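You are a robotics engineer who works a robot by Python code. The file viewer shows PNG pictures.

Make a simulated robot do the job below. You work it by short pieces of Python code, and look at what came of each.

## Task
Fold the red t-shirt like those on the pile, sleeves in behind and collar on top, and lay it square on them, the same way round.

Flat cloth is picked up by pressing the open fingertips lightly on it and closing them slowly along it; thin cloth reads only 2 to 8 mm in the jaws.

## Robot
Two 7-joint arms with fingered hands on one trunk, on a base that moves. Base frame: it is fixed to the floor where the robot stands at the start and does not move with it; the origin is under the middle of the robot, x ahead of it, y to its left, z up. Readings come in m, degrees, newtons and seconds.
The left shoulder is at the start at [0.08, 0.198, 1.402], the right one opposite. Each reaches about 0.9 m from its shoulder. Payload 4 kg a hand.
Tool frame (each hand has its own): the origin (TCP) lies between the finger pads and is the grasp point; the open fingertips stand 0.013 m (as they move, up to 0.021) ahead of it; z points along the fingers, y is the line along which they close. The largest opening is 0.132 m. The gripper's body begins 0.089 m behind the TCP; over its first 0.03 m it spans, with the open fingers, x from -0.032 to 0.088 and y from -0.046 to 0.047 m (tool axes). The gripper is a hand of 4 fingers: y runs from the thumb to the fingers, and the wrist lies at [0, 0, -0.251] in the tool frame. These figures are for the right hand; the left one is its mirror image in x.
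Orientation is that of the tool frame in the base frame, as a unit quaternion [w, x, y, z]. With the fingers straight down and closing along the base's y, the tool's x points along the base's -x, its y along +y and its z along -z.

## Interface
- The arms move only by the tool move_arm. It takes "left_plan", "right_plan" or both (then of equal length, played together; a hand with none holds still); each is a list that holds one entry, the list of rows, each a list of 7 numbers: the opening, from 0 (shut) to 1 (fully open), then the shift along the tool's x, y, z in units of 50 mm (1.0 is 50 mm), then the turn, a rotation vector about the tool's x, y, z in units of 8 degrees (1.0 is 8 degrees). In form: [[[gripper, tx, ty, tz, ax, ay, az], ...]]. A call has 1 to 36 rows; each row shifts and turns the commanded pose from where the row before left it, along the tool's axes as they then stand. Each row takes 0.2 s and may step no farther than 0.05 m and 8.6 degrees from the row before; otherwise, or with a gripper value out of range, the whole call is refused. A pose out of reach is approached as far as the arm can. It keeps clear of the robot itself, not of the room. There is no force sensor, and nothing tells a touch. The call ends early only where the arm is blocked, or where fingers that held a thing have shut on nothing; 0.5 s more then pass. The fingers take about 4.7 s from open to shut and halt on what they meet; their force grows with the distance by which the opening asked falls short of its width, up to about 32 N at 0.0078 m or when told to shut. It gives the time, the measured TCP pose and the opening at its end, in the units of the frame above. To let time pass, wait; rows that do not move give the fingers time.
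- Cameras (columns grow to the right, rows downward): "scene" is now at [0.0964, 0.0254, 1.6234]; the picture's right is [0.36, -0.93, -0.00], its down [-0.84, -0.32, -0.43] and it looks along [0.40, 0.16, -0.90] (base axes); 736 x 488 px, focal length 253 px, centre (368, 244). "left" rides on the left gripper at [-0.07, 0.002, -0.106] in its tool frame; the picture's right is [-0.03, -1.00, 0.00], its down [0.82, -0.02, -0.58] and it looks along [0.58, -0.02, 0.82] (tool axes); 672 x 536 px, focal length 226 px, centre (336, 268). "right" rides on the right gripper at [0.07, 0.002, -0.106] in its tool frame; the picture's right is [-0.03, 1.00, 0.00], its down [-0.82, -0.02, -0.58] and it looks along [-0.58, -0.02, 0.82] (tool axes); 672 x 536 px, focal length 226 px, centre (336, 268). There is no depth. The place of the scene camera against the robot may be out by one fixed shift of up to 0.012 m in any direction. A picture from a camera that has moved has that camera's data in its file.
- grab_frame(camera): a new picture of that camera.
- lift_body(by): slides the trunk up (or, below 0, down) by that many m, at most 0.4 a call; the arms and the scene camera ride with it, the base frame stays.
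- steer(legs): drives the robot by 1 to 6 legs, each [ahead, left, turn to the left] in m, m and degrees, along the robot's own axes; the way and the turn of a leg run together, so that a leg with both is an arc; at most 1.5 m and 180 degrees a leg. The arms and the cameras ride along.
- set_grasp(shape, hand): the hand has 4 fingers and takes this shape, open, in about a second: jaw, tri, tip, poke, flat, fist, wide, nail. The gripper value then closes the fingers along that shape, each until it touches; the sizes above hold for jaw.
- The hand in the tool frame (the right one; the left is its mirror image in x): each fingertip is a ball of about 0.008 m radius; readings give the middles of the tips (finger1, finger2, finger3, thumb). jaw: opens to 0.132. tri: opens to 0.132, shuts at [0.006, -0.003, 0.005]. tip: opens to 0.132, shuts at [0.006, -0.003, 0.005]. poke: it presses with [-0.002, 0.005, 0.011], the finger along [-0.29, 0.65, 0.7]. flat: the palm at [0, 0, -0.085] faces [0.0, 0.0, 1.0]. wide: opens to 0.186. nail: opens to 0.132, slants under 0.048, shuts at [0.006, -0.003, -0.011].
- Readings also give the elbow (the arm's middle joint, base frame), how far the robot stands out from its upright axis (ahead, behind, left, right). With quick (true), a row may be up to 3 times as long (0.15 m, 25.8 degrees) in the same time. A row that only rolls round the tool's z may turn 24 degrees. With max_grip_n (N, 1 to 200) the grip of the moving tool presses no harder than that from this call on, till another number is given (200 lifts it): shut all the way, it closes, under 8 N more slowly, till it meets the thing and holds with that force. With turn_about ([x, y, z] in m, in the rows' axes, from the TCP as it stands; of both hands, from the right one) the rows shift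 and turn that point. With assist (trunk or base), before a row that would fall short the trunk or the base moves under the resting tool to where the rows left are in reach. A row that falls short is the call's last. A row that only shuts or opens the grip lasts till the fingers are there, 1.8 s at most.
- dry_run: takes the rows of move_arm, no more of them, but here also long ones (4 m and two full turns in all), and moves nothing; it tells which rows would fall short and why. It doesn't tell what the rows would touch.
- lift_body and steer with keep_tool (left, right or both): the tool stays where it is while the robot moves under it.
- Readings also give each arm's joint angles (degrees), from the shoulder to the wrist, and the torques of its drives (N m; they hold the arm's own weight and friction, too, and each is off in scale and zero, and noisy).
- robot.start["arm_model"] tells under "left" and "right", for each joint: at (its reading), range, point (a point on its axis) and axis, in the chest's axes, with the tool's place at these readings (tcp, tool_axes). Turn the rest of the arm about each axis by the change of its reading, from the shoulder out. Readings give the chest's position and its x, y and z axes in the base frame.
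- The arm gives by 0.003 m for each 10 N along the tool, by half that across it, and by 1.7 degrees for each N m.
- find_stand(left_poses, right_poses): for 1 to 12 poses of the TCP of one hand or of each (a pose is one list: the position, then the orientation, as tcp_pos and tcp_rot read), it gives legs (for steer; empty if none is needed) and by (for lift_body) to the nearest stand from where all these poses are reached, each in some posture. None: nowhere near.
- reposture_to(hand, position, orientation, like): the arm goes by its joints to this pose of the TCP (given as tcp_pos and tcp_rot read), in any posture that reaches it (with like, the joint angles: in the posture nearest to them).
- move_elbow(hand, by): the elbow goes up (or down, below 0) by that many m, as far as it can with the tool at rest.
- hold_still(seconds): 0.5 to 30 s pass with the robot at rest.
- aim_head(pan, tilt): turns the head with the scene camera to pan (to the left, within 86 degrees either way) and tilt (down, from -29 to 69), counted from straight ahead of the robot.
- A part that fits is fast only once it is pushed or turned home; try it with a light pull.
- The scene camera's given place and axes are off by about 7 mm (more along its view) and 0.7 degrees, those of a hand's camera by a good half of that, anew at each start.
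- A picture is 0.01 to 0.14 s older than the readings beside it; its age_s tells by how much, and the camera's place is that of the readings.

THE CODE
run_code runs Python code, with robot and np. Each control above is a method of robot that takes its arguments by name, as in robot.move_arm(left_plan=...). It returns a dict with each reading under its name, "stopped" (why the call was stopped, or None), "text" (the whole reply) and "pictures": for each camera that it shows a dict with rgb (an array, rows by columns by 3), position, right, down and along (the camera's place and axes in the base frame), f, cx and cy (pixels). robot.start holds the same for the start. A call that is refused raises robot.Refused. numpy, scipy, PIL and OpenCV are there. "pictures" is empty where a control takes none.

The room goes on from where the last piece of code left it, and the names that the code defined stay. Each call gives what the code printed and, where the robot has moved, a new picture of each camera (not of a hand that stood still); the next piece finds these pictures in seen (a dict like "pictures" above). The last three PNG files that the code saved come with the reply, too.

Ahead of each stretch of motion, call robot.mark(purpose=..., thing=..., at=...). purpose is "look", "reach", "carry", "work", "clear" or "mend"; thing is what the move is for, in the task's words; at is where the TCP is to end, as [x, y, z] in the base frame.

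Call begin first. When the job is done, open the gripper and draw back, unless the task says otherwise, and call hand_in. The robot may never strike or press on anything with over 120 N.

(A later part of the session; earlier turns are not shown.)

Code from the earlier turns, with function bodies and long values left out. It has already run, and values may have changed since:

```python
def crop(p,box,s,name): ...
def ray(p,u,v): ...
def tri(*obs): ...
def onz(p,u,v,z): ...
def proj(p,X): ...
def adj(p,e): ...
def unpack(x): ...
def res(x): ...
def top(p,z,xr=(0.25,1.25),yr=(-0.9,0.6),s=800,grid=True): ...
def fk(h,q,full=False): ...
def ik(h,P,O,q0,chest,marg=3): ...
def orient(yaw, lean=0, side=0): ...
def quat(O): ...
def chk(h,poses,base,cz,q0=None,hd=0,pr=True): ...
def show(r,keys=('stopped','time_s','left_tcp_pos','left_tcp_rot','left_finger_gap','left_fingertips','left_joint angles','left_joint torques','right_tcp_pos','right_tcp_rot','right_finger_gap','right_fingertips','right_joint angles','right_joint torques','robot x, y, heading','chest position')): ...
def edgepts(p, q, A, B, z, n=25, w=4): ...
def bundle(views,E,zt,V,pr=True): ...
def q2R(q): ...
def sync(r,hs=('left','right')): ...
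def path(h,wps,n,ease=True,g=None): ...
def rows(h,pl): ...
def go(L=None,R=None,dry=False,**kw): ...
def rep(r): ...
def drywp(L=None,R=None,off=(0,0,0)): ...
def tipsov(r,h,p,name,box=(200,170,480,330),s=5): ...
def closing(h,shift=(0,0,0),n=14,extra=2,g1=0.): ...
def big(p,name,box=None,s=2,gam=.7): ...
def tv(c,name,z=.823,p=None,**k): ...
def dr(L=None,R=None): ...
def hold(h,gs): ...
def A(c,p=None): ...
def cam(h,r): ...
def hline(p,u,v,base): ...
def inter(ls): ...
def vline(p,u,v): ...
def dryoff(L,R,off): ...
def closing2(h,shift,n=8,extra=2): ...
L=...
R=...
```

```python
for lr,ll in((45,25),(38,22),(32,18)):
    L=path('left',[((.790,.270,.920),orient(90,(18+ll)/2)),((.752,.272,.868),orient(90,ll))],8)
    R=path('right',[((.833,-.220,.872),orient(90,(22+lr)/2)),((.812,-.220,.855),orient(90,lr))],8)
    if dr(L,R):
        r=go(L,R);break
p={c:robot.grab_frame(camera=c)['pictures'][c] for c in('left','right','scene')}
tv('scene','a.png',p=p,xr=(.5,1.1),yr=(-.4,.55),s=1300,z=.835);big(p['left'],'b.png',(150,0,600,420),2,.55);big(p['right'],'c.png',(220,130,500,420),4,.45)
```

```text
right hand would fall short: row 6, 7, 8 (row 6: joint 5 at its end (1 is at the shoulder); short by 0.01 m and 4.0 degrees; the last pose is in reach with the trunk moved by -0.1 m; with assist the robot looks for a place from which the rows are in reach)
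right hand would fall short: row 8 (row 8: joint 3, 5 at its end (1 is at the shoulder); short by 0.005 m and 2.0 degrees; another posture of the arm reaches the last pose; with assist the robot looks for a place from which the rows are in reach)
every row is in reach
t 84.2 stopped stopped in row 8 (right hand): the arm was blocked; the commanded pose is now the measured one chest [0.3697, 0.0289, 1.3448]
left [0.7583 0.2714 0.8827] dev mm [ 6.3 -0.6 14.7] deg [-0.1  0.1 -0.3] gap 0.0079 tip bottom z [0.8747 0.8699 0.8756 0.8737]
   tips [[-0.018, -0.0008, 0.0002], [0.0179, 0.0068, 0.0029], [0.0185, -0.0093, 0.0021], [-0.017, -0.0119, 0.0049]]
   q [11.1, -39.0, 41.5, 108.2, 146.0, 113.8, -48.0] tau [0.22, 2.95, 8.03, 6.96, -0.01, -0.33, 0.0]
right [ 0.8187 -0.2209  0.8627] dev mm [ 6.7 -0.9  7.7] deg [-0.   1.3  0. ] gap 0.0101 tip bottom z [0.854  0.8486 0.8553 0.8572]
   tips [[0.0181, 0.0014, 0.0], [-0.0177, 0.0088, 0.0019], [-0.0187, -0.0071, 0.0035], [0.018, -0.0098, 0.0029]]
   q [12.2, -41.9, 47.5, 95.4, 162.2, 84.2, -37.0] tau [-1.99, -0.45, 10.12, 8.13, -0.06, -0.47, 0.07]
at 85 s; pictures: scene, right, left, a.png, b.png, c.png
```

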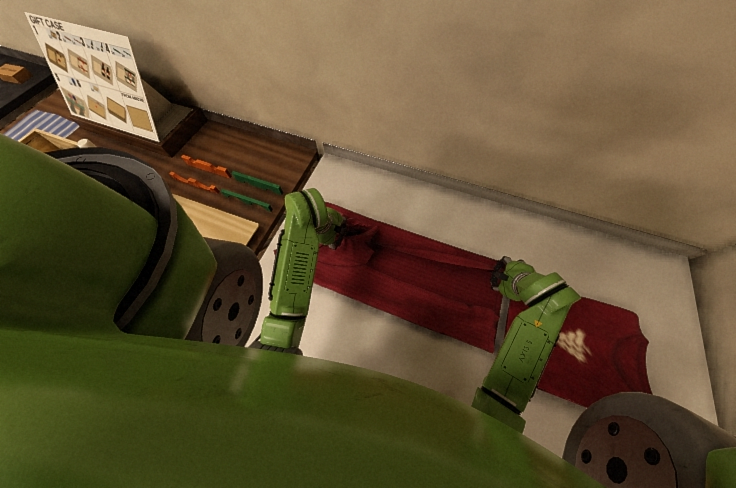

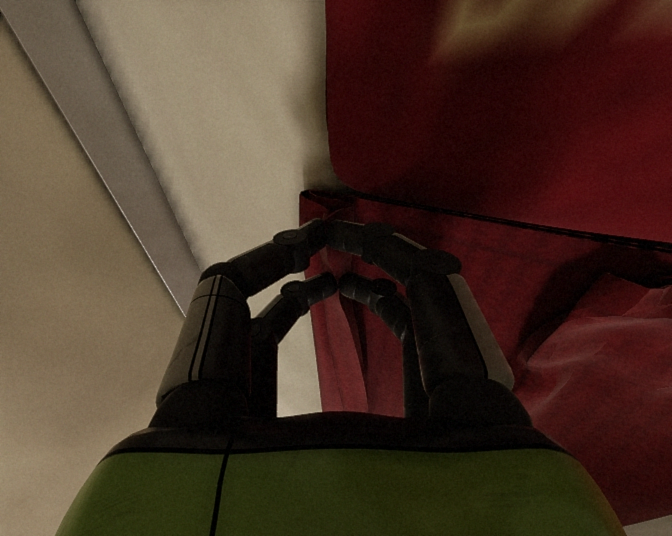

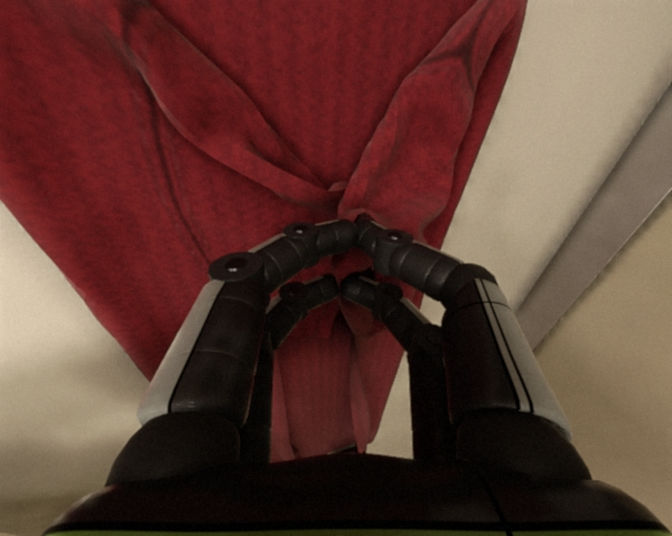

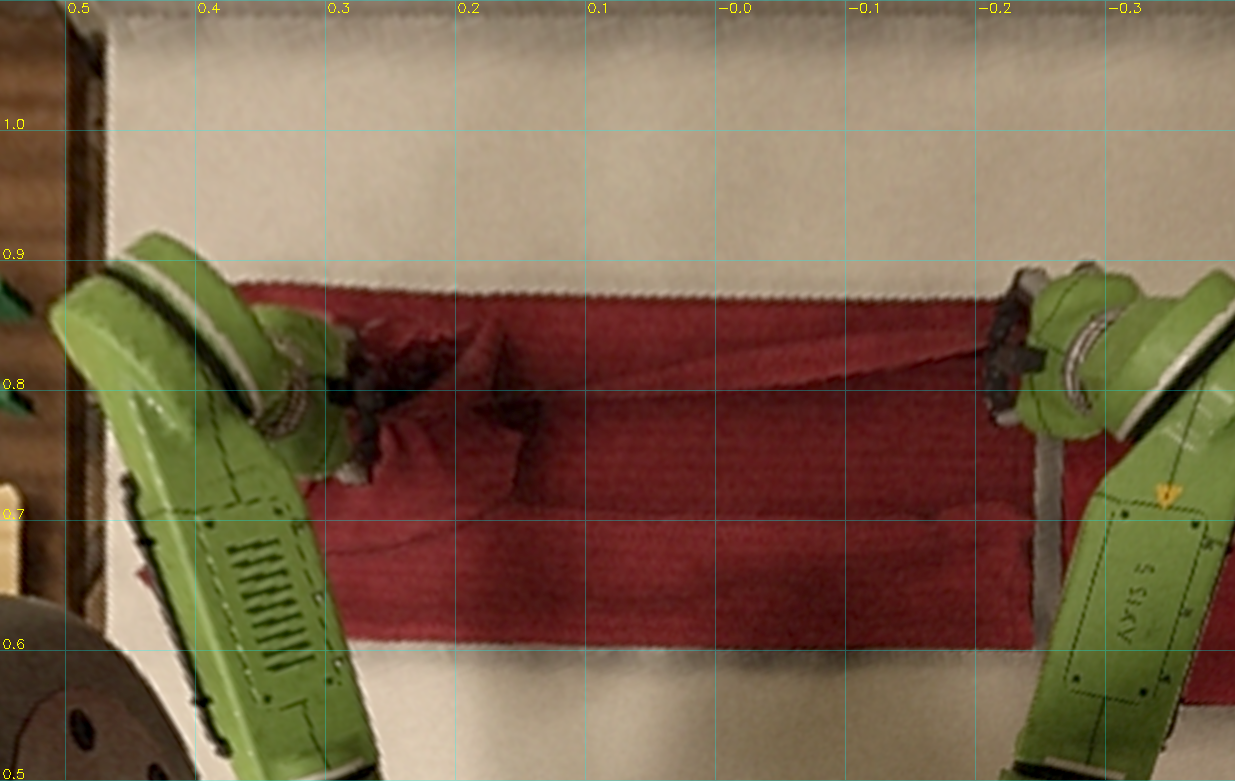

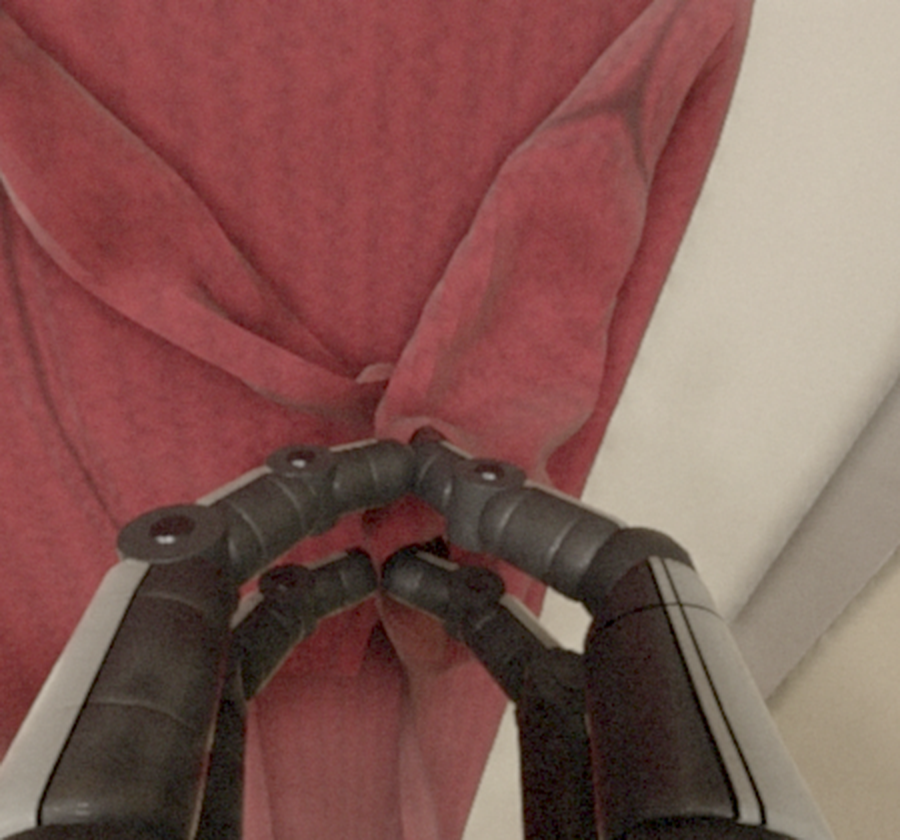

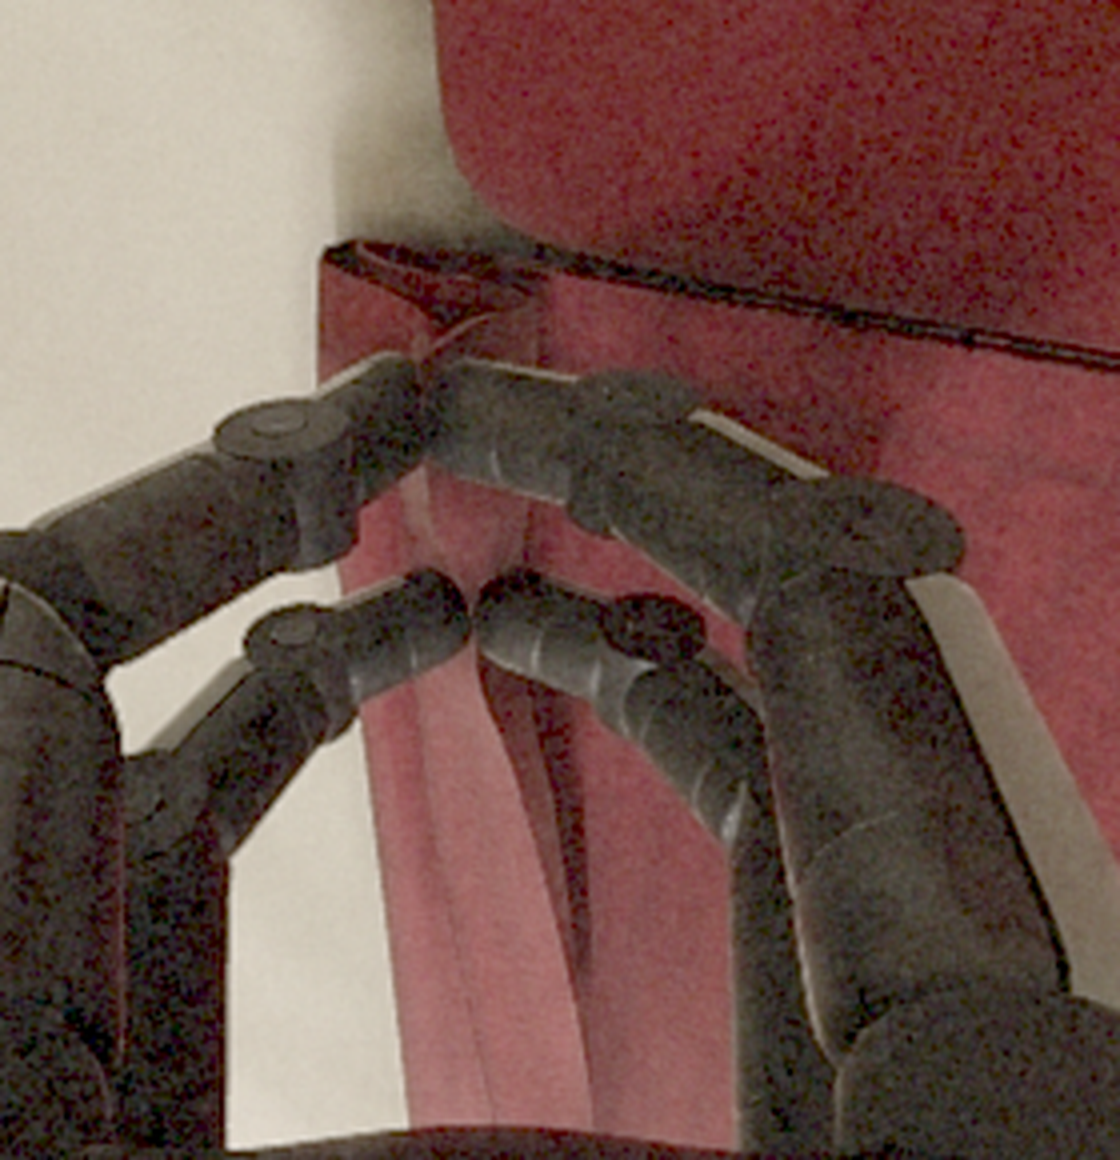

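```python
sync(r)
L=path('left',[((.757,.272,.880),orient(90,12))],7,g=.3)
R=path('right',[((.820,-.221,.860),orient(90,20))],7,g=.3)
if dr(L,R):
    robot.mark(purpose='clear',thing='far side of the red t-shirt',at=[.757,.272,.88])
    r=go(L,R)
p={c:robot.grab_frame(camera=c)['pictures'][c] for c in('left','right','scene')};P12=p
tv('scene','a.png',p=p,xr=(.5,1.1),yr=(-.4,.55),s=1300,z=.835);big(p['left'],'b.png',(200,60,540,420),3,.55);big(p['right'],'c.png',(220,130,500,420),4,.45)
```

```text
every row is in reach
t 86.4 stopped None chest [0.3698, 0.0289, 1.3448]
left [0.7572 0.2713 0.88  ] dev mm [ 0.2 -0.7  0. ] deg [ 0.  -0.2 -0.1] gap 0.0382 tip bottom z [0.861  0.8617 0.8727 0.8721]
   tips [[-0.0178, 0.0272, 0.0054], [0.0178, 0.0271, 0.0047], [0.0186, -0.0263, 0.005], [-0.0176, -0.027, 0.0057]]
   q [10.0, -36.6, 45.4, 102.4, 139.5, 123.1, -52.3] tau [0.44, 4.37, 8.86, 6.69, -0.01, -0.16, -0.02]
right [ 0.8198 -0.2205  0.8608] dev mm [-0.2  0.5  0.8] deg [-0.1 -0.4 -0.1] gap 0.0378 tip bottom z [0.8375 0.8387 0.8582 0.8571]
   tips [[0.0178, 0.0283, 0.0059], [-0.0183, 0.0282, 0.0045], [-0.0182, -0.0276, 0.0044], [0.0181, -0.0272, 0.0056]]
   q [10.3, -36.5, 53.0, 87.3, 152.4, 100.7, -41.2] tau [-0.49, 3.21, 11.87, 7.98, -0.05, -0.13, 0.09]
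at 87 s; pictures: scene, right, left, a.png, b.png, c.png
```

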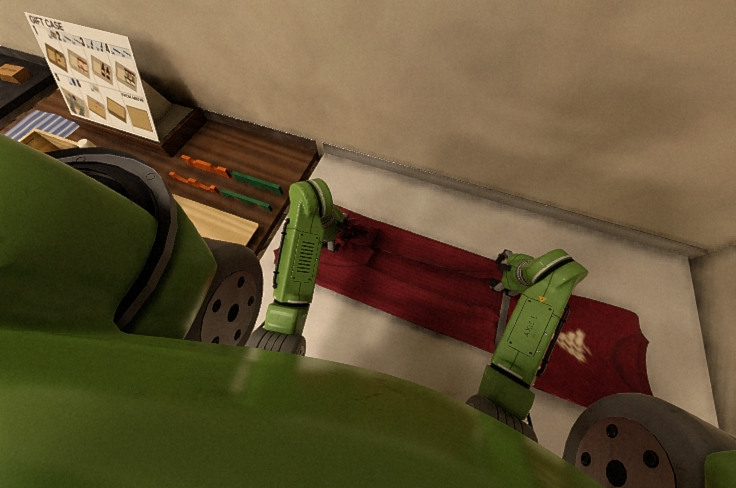

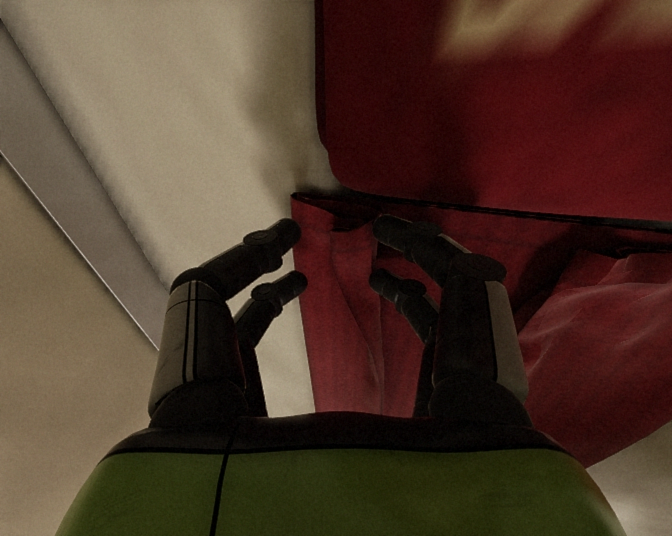

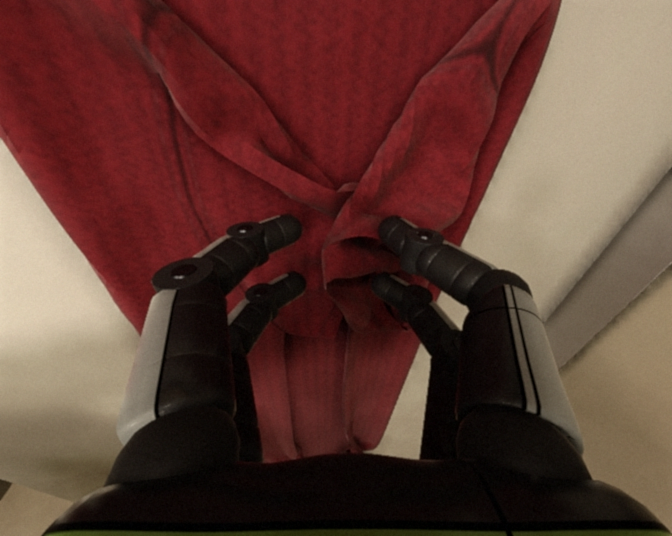

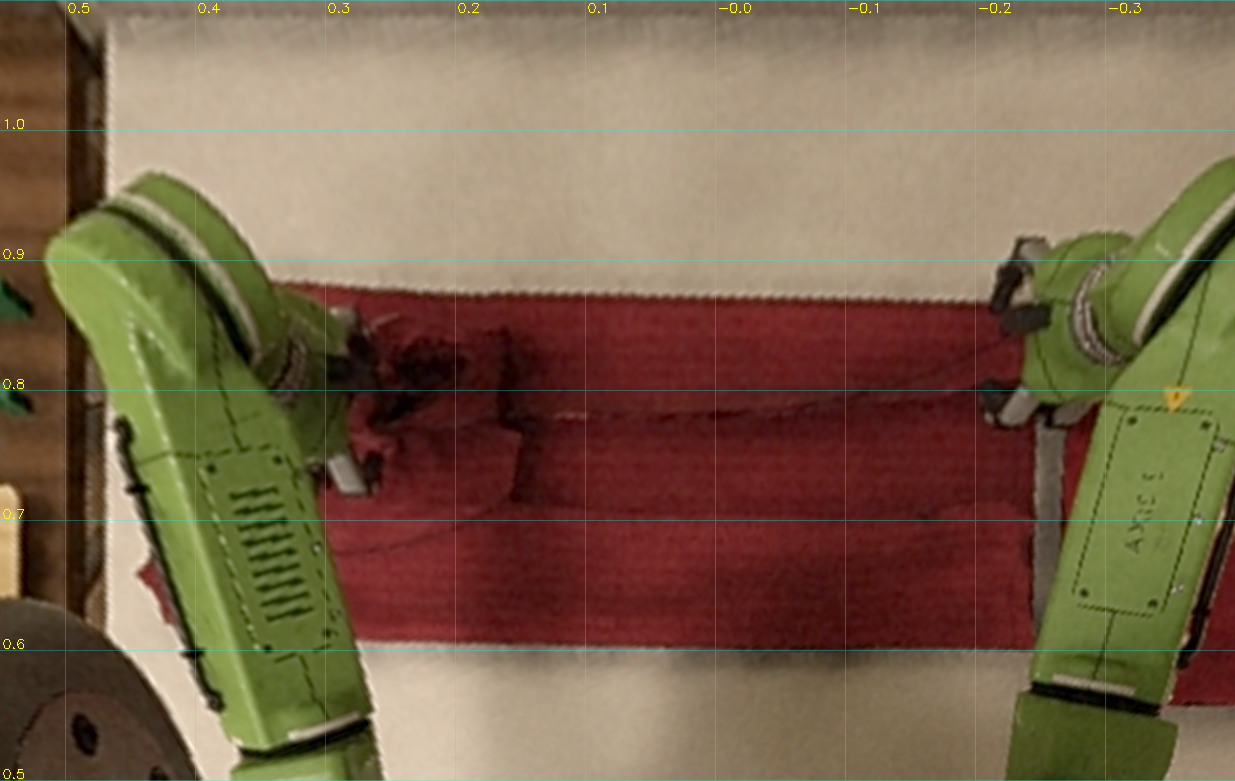

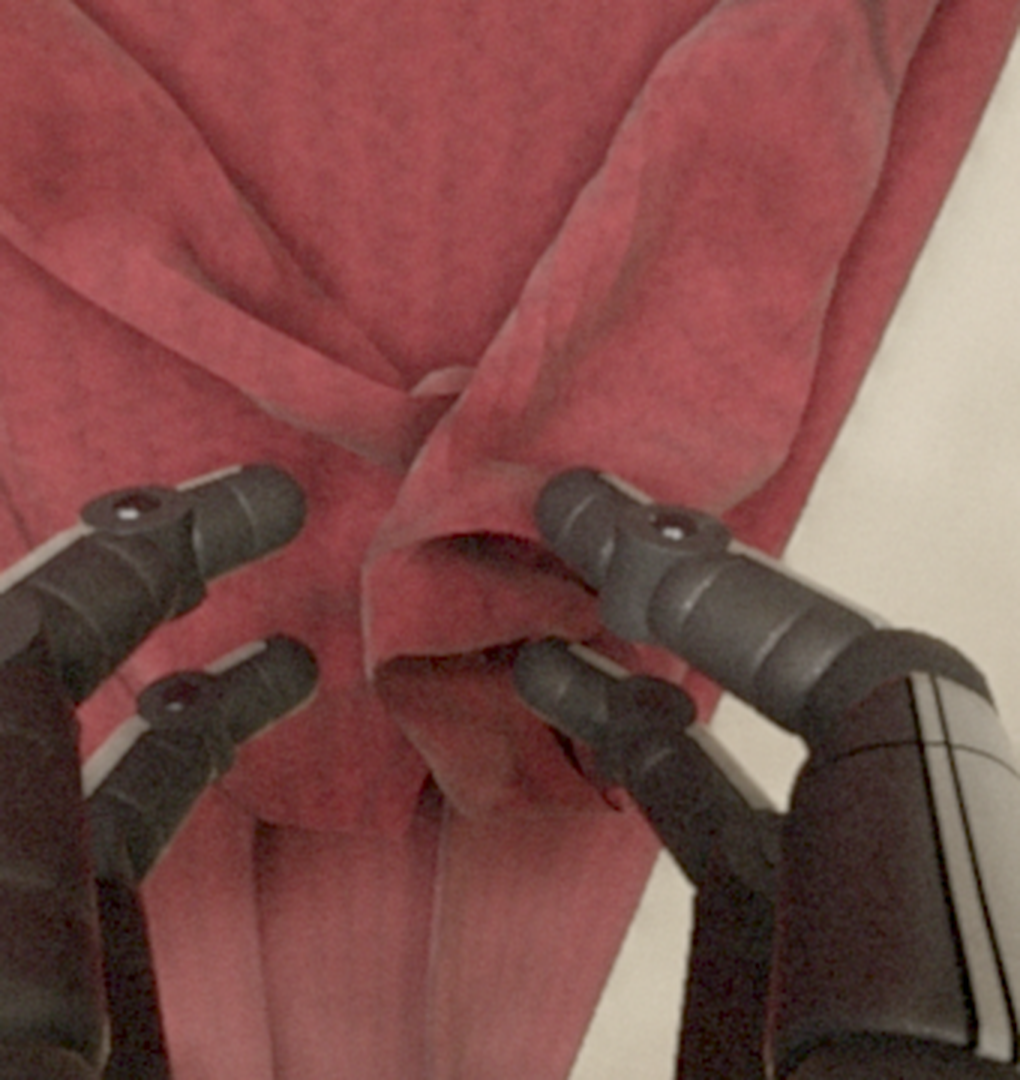

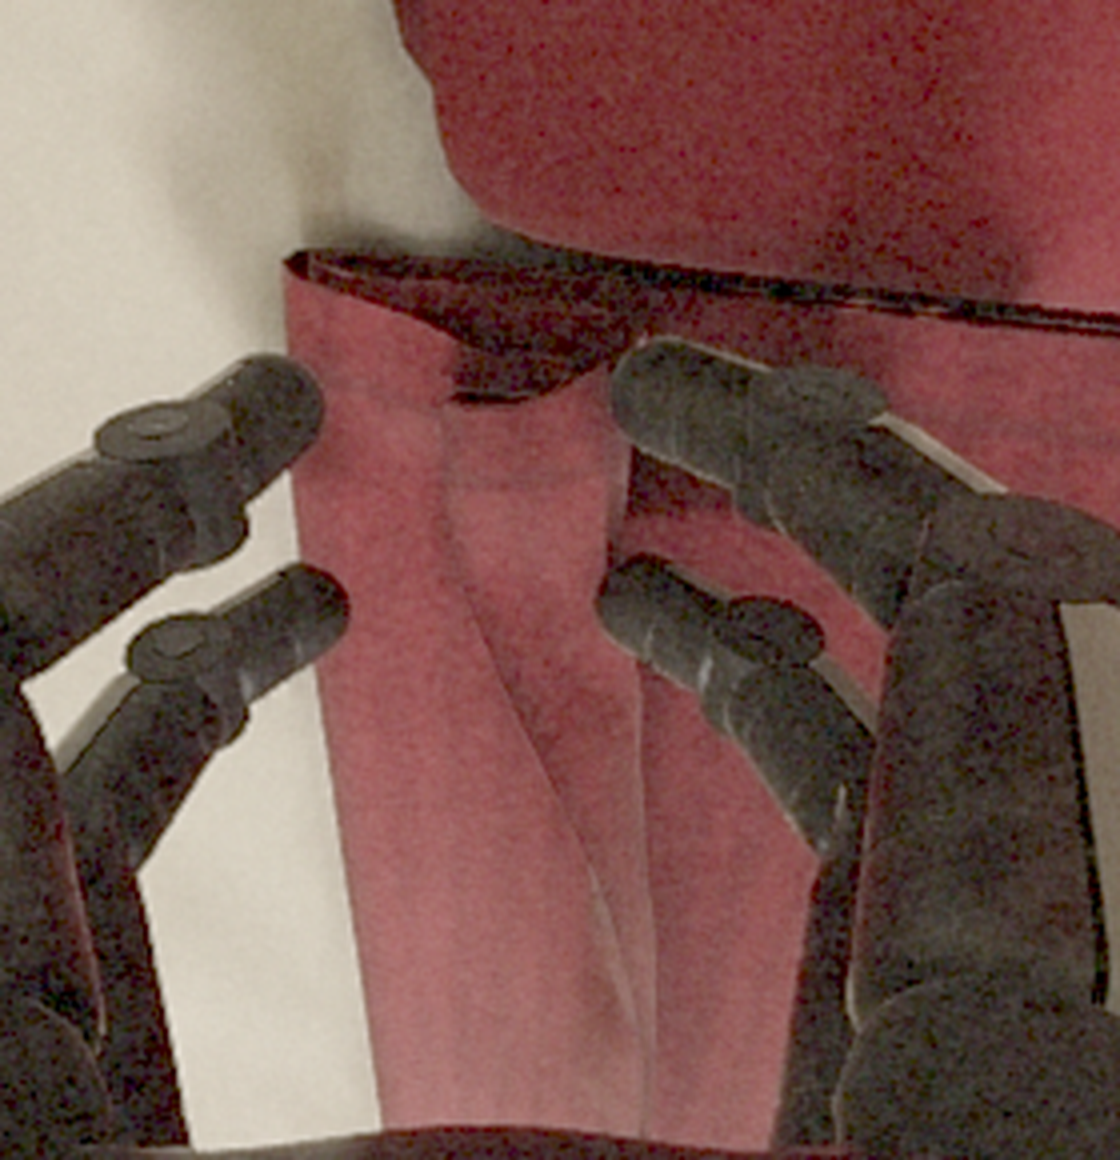

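```python
L=path('left',[((.770,.272,.903),orient(90,6,6)),((.825,.272,.915),orient(90,0,15))],12,g=.3)
R=path('right',[((.822,-.218,.853),orient(90,0)),((.790,-.215,.850),orient(90,-6)),((.752,-.213,.850),orient(90,-6)),((.715,-.205,.885),orient(90,-3))],12)
if dr(L,R):
    robot.mark(purpose='mend',thing='turned-back far sleeve and hem edge of the red t-shirt',at=[.84,.26,.86])
    r=go(L,R)
p={c:robot.grab_frame(camera=c)['pictures'][c] for c in('left','right','scene')};P13=p
tv('scene','a.png',p=p,xr=(.5,1.1),yr=(-.4,.55),s=1300,z=.835);big(p['left'],'b.png',(200,60,540,420),3,.55);big(p['right'],'c.png',(80,130,560,420),3,.45)
```

```text
every row is in reach
t 90.2 stopped None chest [0.3703, 0.0289, 1.3407]
left [0.8248 0.2722 0.9149] dev mm [-0.2  0.2 -0.1] deg [ 0.  -0.1  0.1] gap 0.0382 tip bottom z [0.9063 0.898  0.8976 0.906 ]
   tips [[-0.0179, 0.0283, 0.0054], [0.0181, 0.028, 0.0043], [0.0179, -0.0278, 0.0049], [-0.0176, -0.027, 0.0057]]
   q [-3.0, -21.8, 63.8, 68.7, 107.4, 143.4, -59.2] tau [-0.41, 11.25, 11.54, 6.67, -0.46, -0.26, -0.01]
right [ 0.7151 -0.2047  0.8853] dev mm [0.1 0.3 0.3] deg [-0.   0.1 -0.1] gap 0.0382 tip bottom z [0.8729 0.8743 0.8714 0.8703]
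   tips [[0.0178, 0.0283, 0.0059], [-0.0183, 0.0282, 0.0045], [-0.0182, -0.0276, 0.0044], [0.0184, -0.0278, 0.0055]]
   q [7.4, -46.3, 69.4, 83.5, 124.8, 141.0, -62.1] tau [0.2, 2.62, 11.75, 7.41, -0.03, 0.16, 0.02]
at 90 s; pictures: scene, right, left, a.png, b.png, c.png
```

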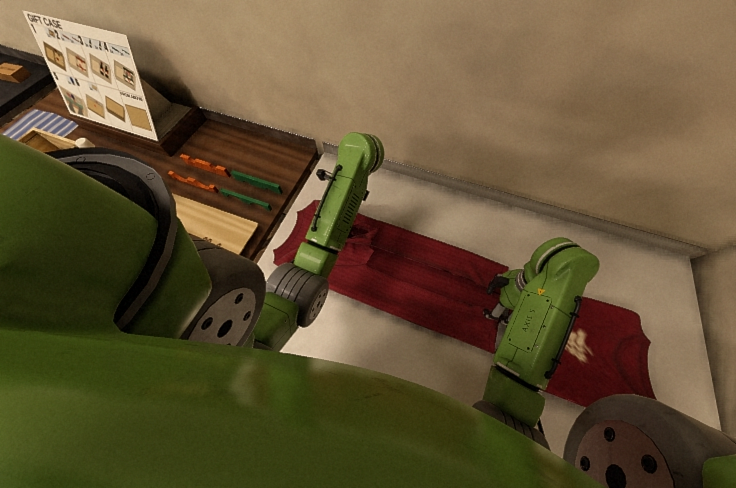

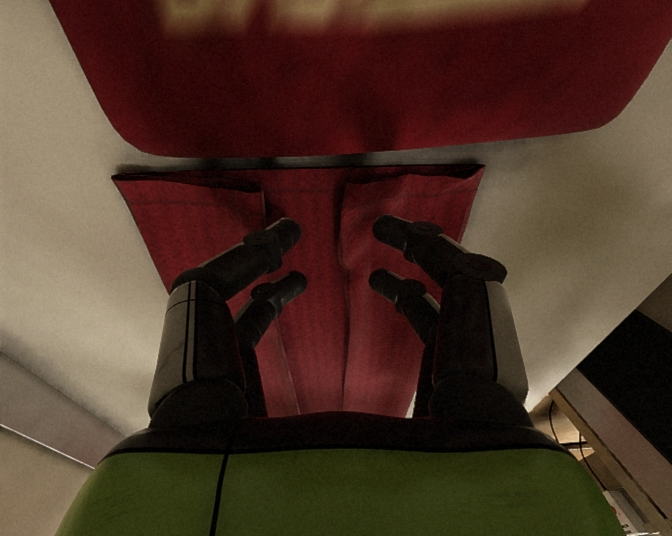

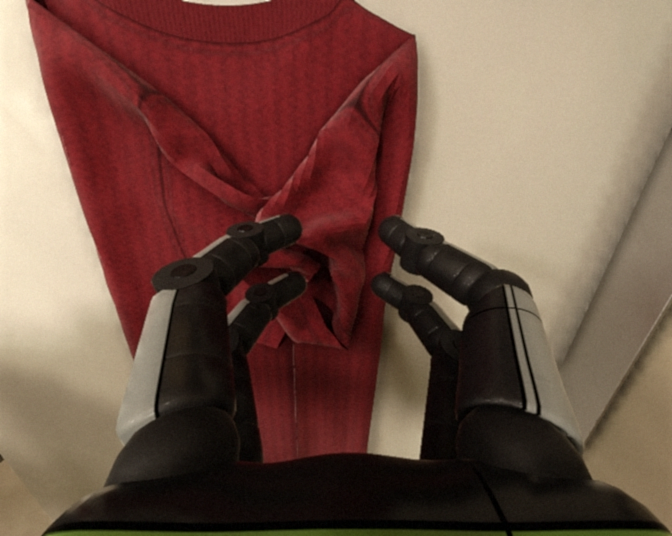

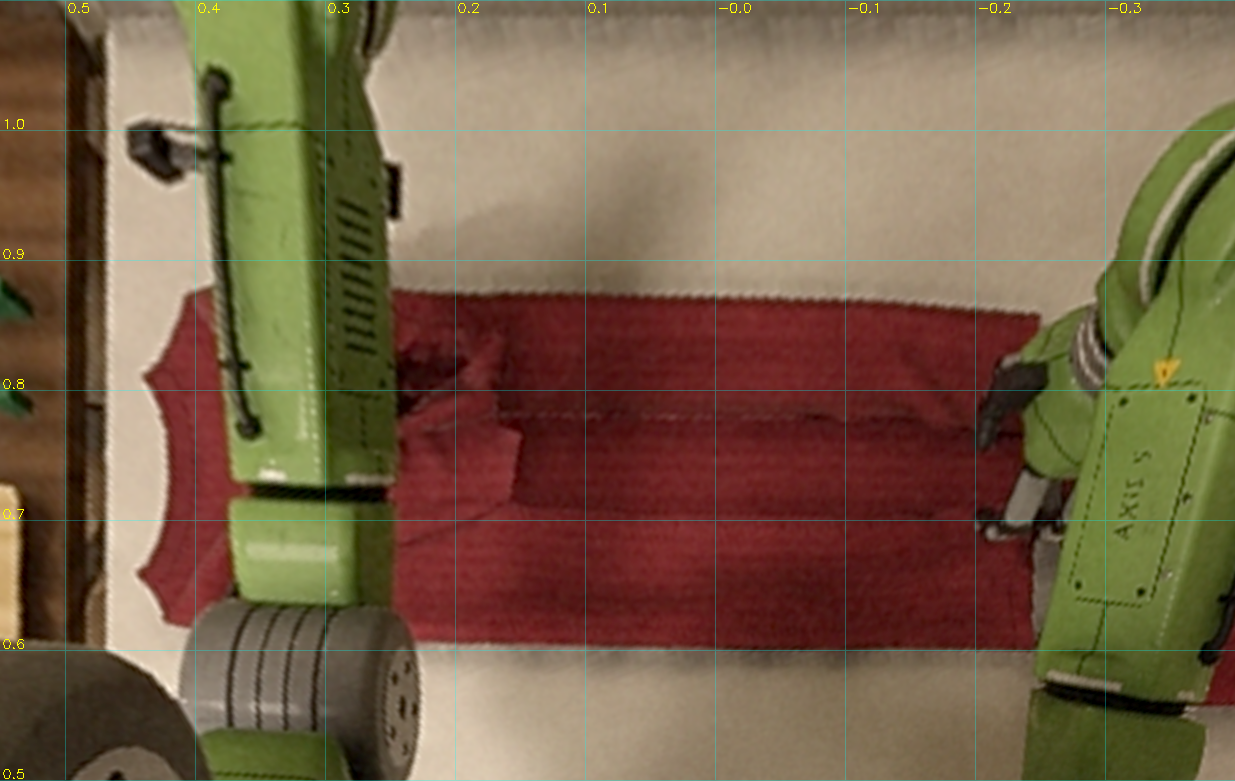

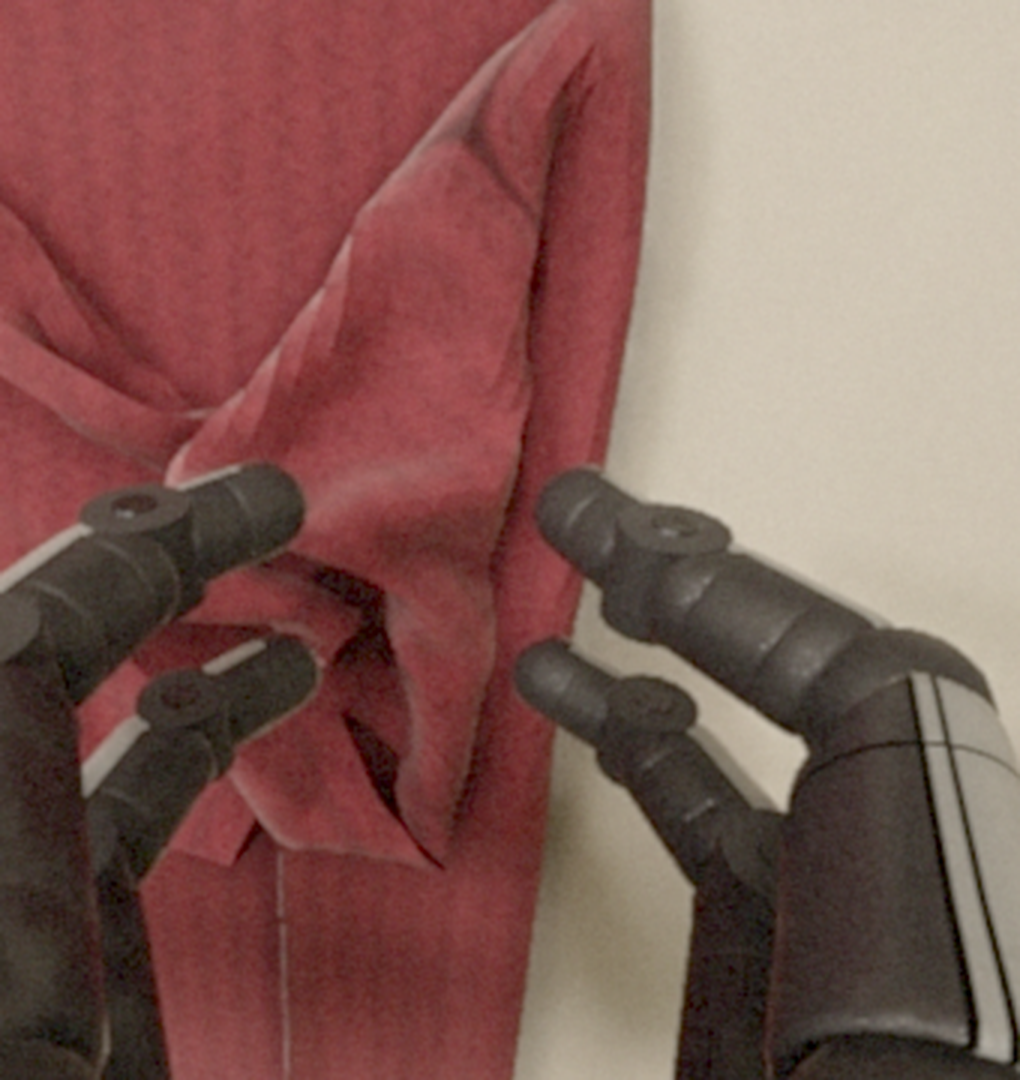

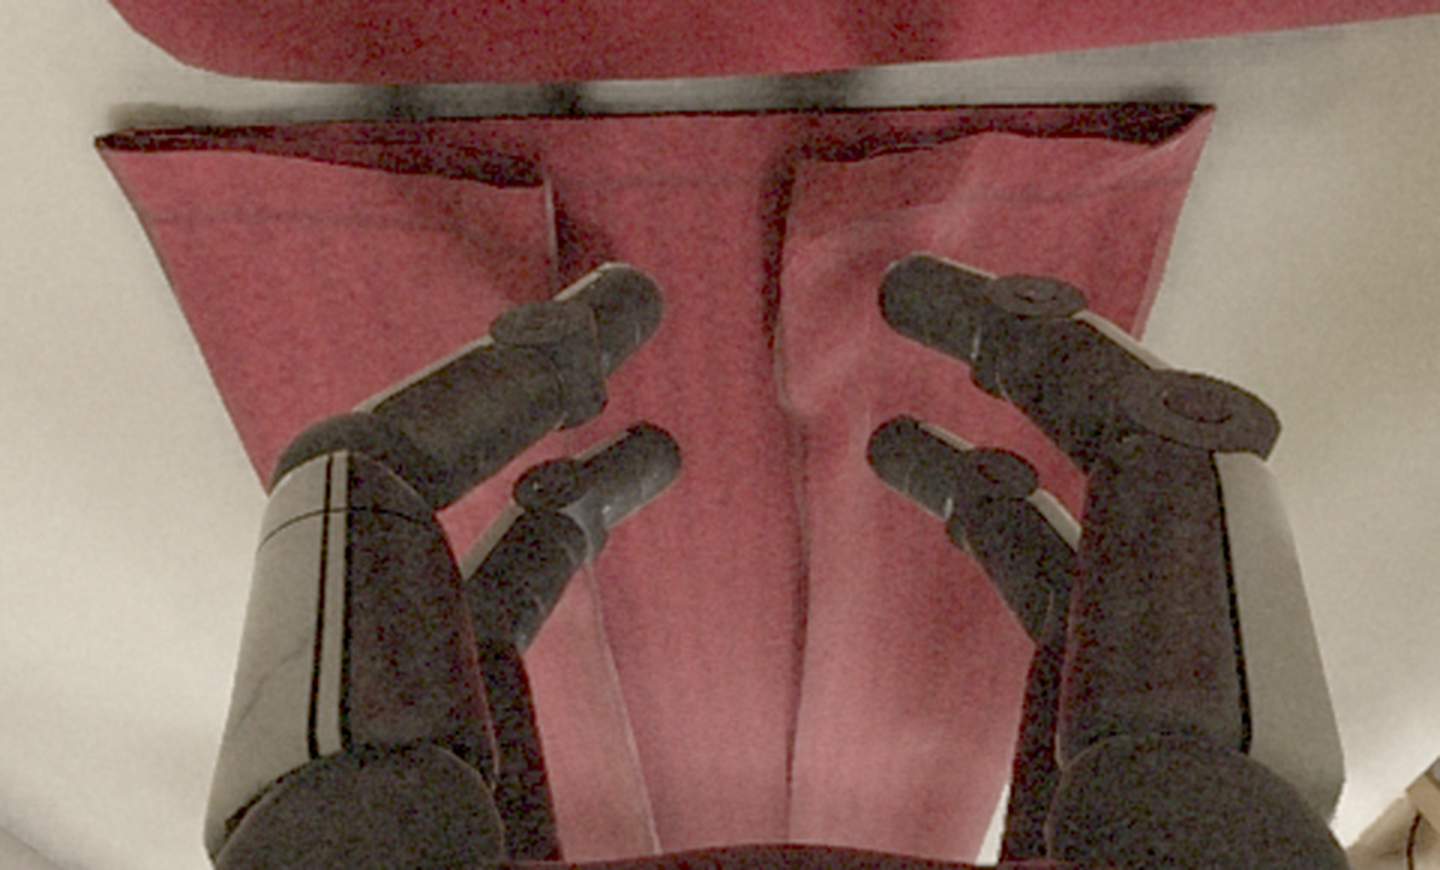

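```python
big(P13['scene'],'a.png',(340,205,400,275),16,.45);big(P12['scene'],'b.png',(330,205,400,275),16,.45)
l12,l13=A('left',P12),A('left',P13)
print('junction',tri((l12,494,54),(l13,200+468/3,60+132/3)))
print('bend',tri((l12,200+785/3,60+465/3),(l13,200+495/3,60+650/3)))
print('bend2',tri((l12,200+885/3,60+170/3),(l13,200+530/3,60+390/3)))
print('low corner',tri((l12,200+620/3,60+808/3),(l13,200+442/3,60+868/3)))
print('armpit',tri((l12,200+465/3,60+815/3),(l13,200+290/3,60+848/3)))
for nm,uv in(('tip',(200+440/3,60+850/3)),('bend',(200+495/3,60+650/3)),('notch',(200+385/3,60+590/3))):
    print(nm,[(onz(l13,*uv,z).tolist(),np.round(proj(A('scene',P12),onz(l13,*uv,z)),1).tolist(),np.round(proj(l12,onz(l13,*uv,z))).tolist()) for z in(.845,.86,.875)])
```

```text
junction (array([0.8368, 0.3627, 0.8558]), [0.0, 0.0])
bend (array([0.8493, 0.2636, 0.8632]), [0.02, 0.02])
bend2 (array([0.8559, 0.3235, 0.8491]), [0.0147, 0.0147])
low corner (array([0.8382, 0.1583, 0.8505]), [0.0004, 0.0004])
armpit (array([0.7862, 0.159 , 0.8426]), [0.0002, 0.0002])
tip [([0.8376, 0.1607, 0.845], [378.0, 229.5], [404.0, 324.0]), ([0.8364, 0.1728, 0.86], [374.5, 226.4], [412.0, 328.0]), ([0.8352, 0.1849, 0.875], [370.8, 223.1], [423.0, 332.0])]
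bend [([0.8519, 0.2344, 0.845], [358.3, 219.0], [436.0, 263.0]), ([0.8496, 0.2407, 0.86], [356.1, 216.6], [446.0, 268.0]), ([0.8472, 0.2469, 0.875], [353.8, 214.1], [459.0, 273.0])]
notch [([0.8186, 0.253, 0.845], [349.2, 225.5], [404.0, 248.0]), ([0.8189, 0.2578, 0.86], [347.5, 222.7], [415.0, 253.0]), ([0.8192, 0.2625, 0.875], [345.8, 219.7], [429.0, 259.0])]
at 90 s; pictures: a.png, b.png
```

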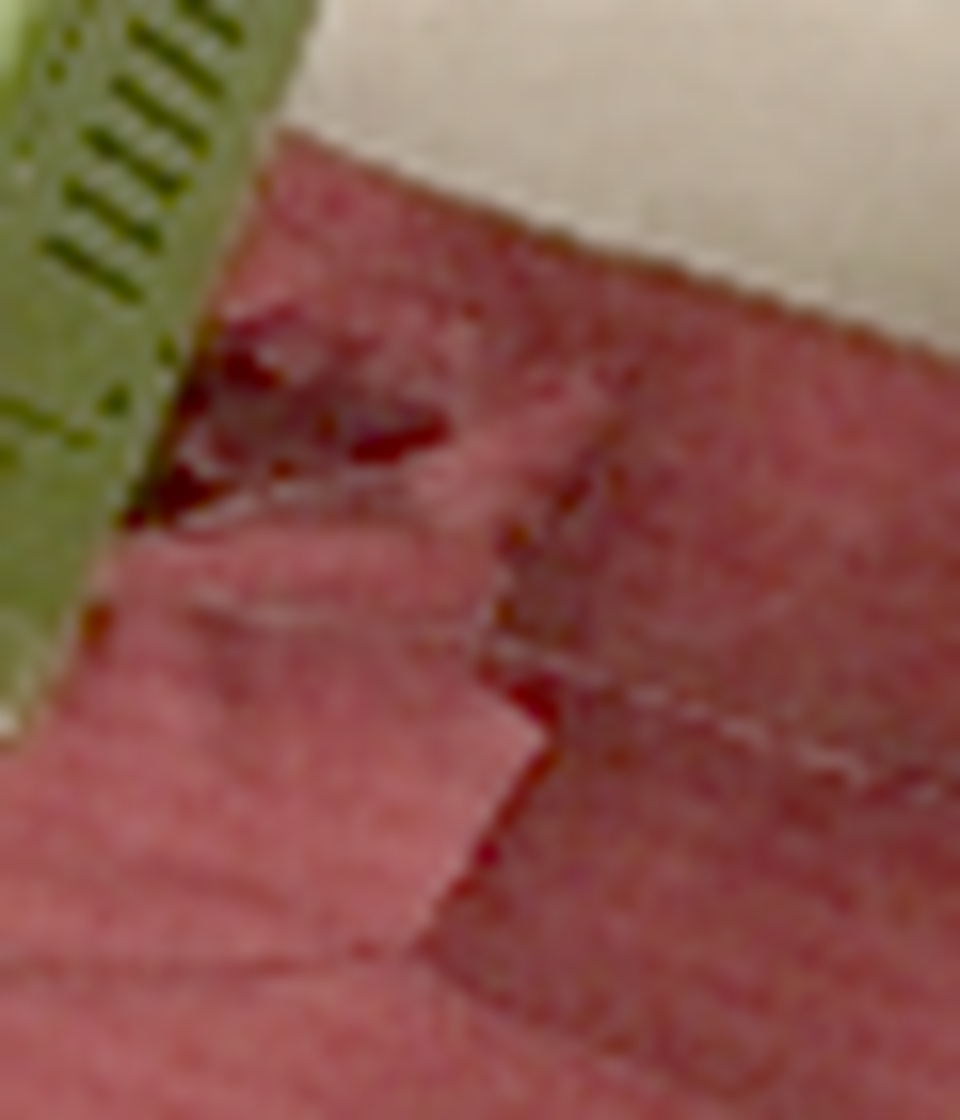

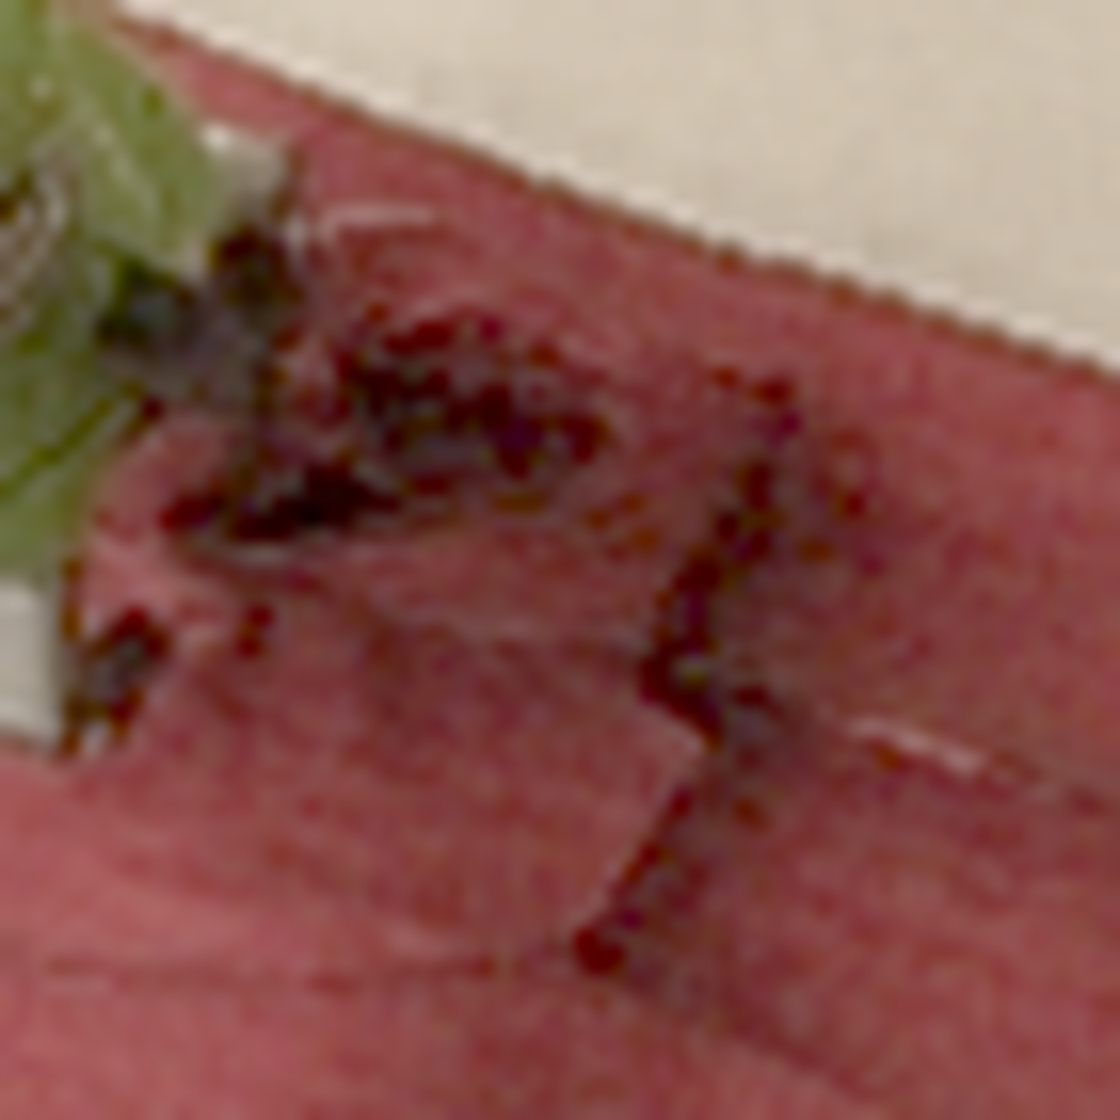

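```python
L=path('left',[((.832,.235,.895),orient(90,0,5)),((.833,.222,.863),orient(90,0,0))],7,g=.3)
if dr(L):
    r=go(L)
    p={c:robot.grab_frame(camera=c)['pictures'][c] for c in('left',)};P14=p
    big(p['left'],'b.png',(220,120,460,400),4,.55)
```

```text
every row is in reach
t 92.1 stopped None chest [0.3705, 0.0289, 1.3462]
left [0.8333 0.2221 0.8634] dev mm [0.3 0.1 0.4] deg [0.1 0.1 0. ] gap 0.0382 tip bottom z [0.8501 0.8511 0.8504 0.8497]
   tips [[-0.0179, 0.0283, 0.0054], [0.0181, 0.028, 0.0043], [0.0179, -0.0278, 0.0049], [-0.0176, -0.027, 0.0057]]
   q [-0.7, -15.5, 50.1, 71.2, 130.0, 134.3, -49.1] tau [0.62, 10.61, 10.99, 6.91, 0.02, -0.05, -0.02]
right [ 0.7152 -0.2048  0.885 ] dev mm [0.2 0.2 0. ] deg [-0.1 -0.  -0.1] gap 0.0382 tip bottom z [0.8726 0.874  0.8711 0.8701]
   tips [[0.0178, 0.0283, 0.0059], [-0.0183, 0.0282, 0.0045], [-0.0182, -0.0276, 0.0044], [0.0184, -0.0278, 0.0055]]
   q [7.4, -46.3, 69.1, 82.8, 126.2, 139.2, -60.8] tau [-0.33, 2.58, 12.01, 7.64, -0.17, 0.18, 0.04]
at 92 s; pictures: scene, left, b.png
```

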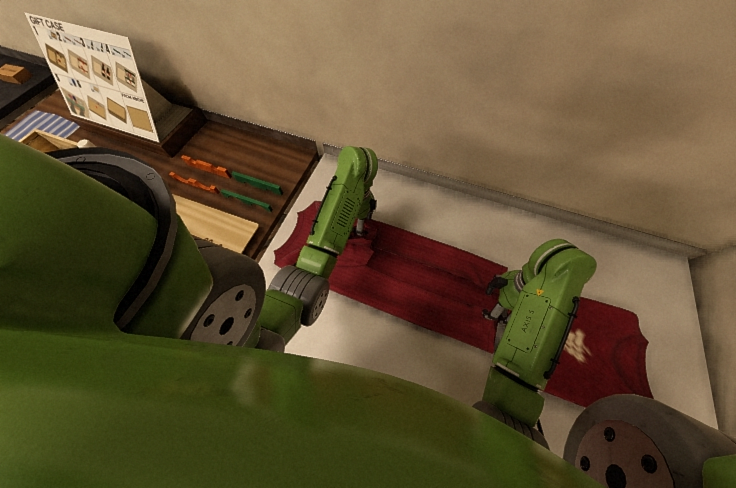

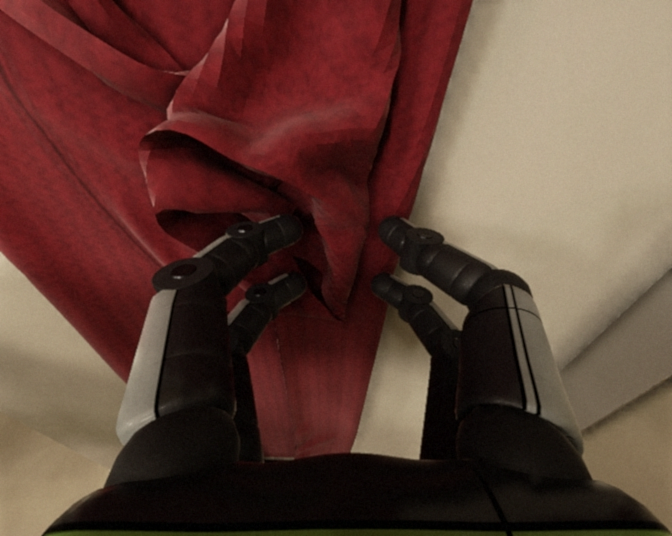

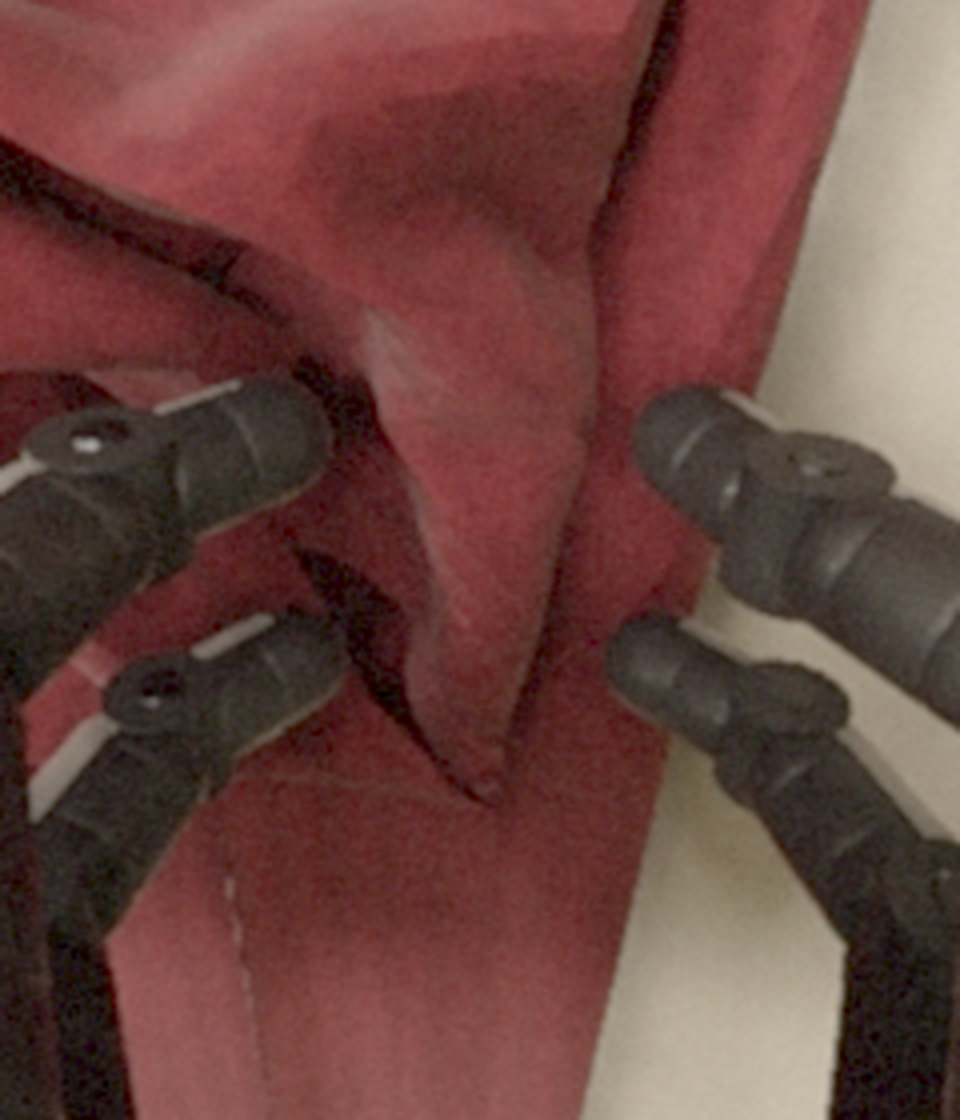

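```python
l14=A('left',P14)
print('tip',tri((l13,200+440/3,60+853/3),(l14,220+497/4,120+790/4)))
print('bend',tri((l13,200+495/3,60+650/3),(l14,220+590/4,120+410/4)))
print('notch',tri((l13,200+385/3,60+590/3),(l14,220+365/4,120+305/4)))
print('cuff left',tri((l13,200+405/3,60+790/3),(l14,220+410/4,120+680/4)))
print('gap top',tri((l13,200+345/3,60+713/3),(l14,220+300/4,120+548/4)))
```

```text
tip (array([0.8385, 0.1652, 0.8522]), [0.0015, 0.0015])
bend (array([0.8713, 0.1823, 0.7191]), [0.0, 0.0])
notch (array([0.8185, 0.2513, 0.8402]), [0.0002, 0.0002])
cuff left (array([0.8246, 0.1848, 0.8448]), [0.0008, 0.0008])
gap top (array([0.8058, 0.2101, 0.8403]), [0.0001, 0.0001])
at 92 s; pictures: none, as the robot has not moved
```

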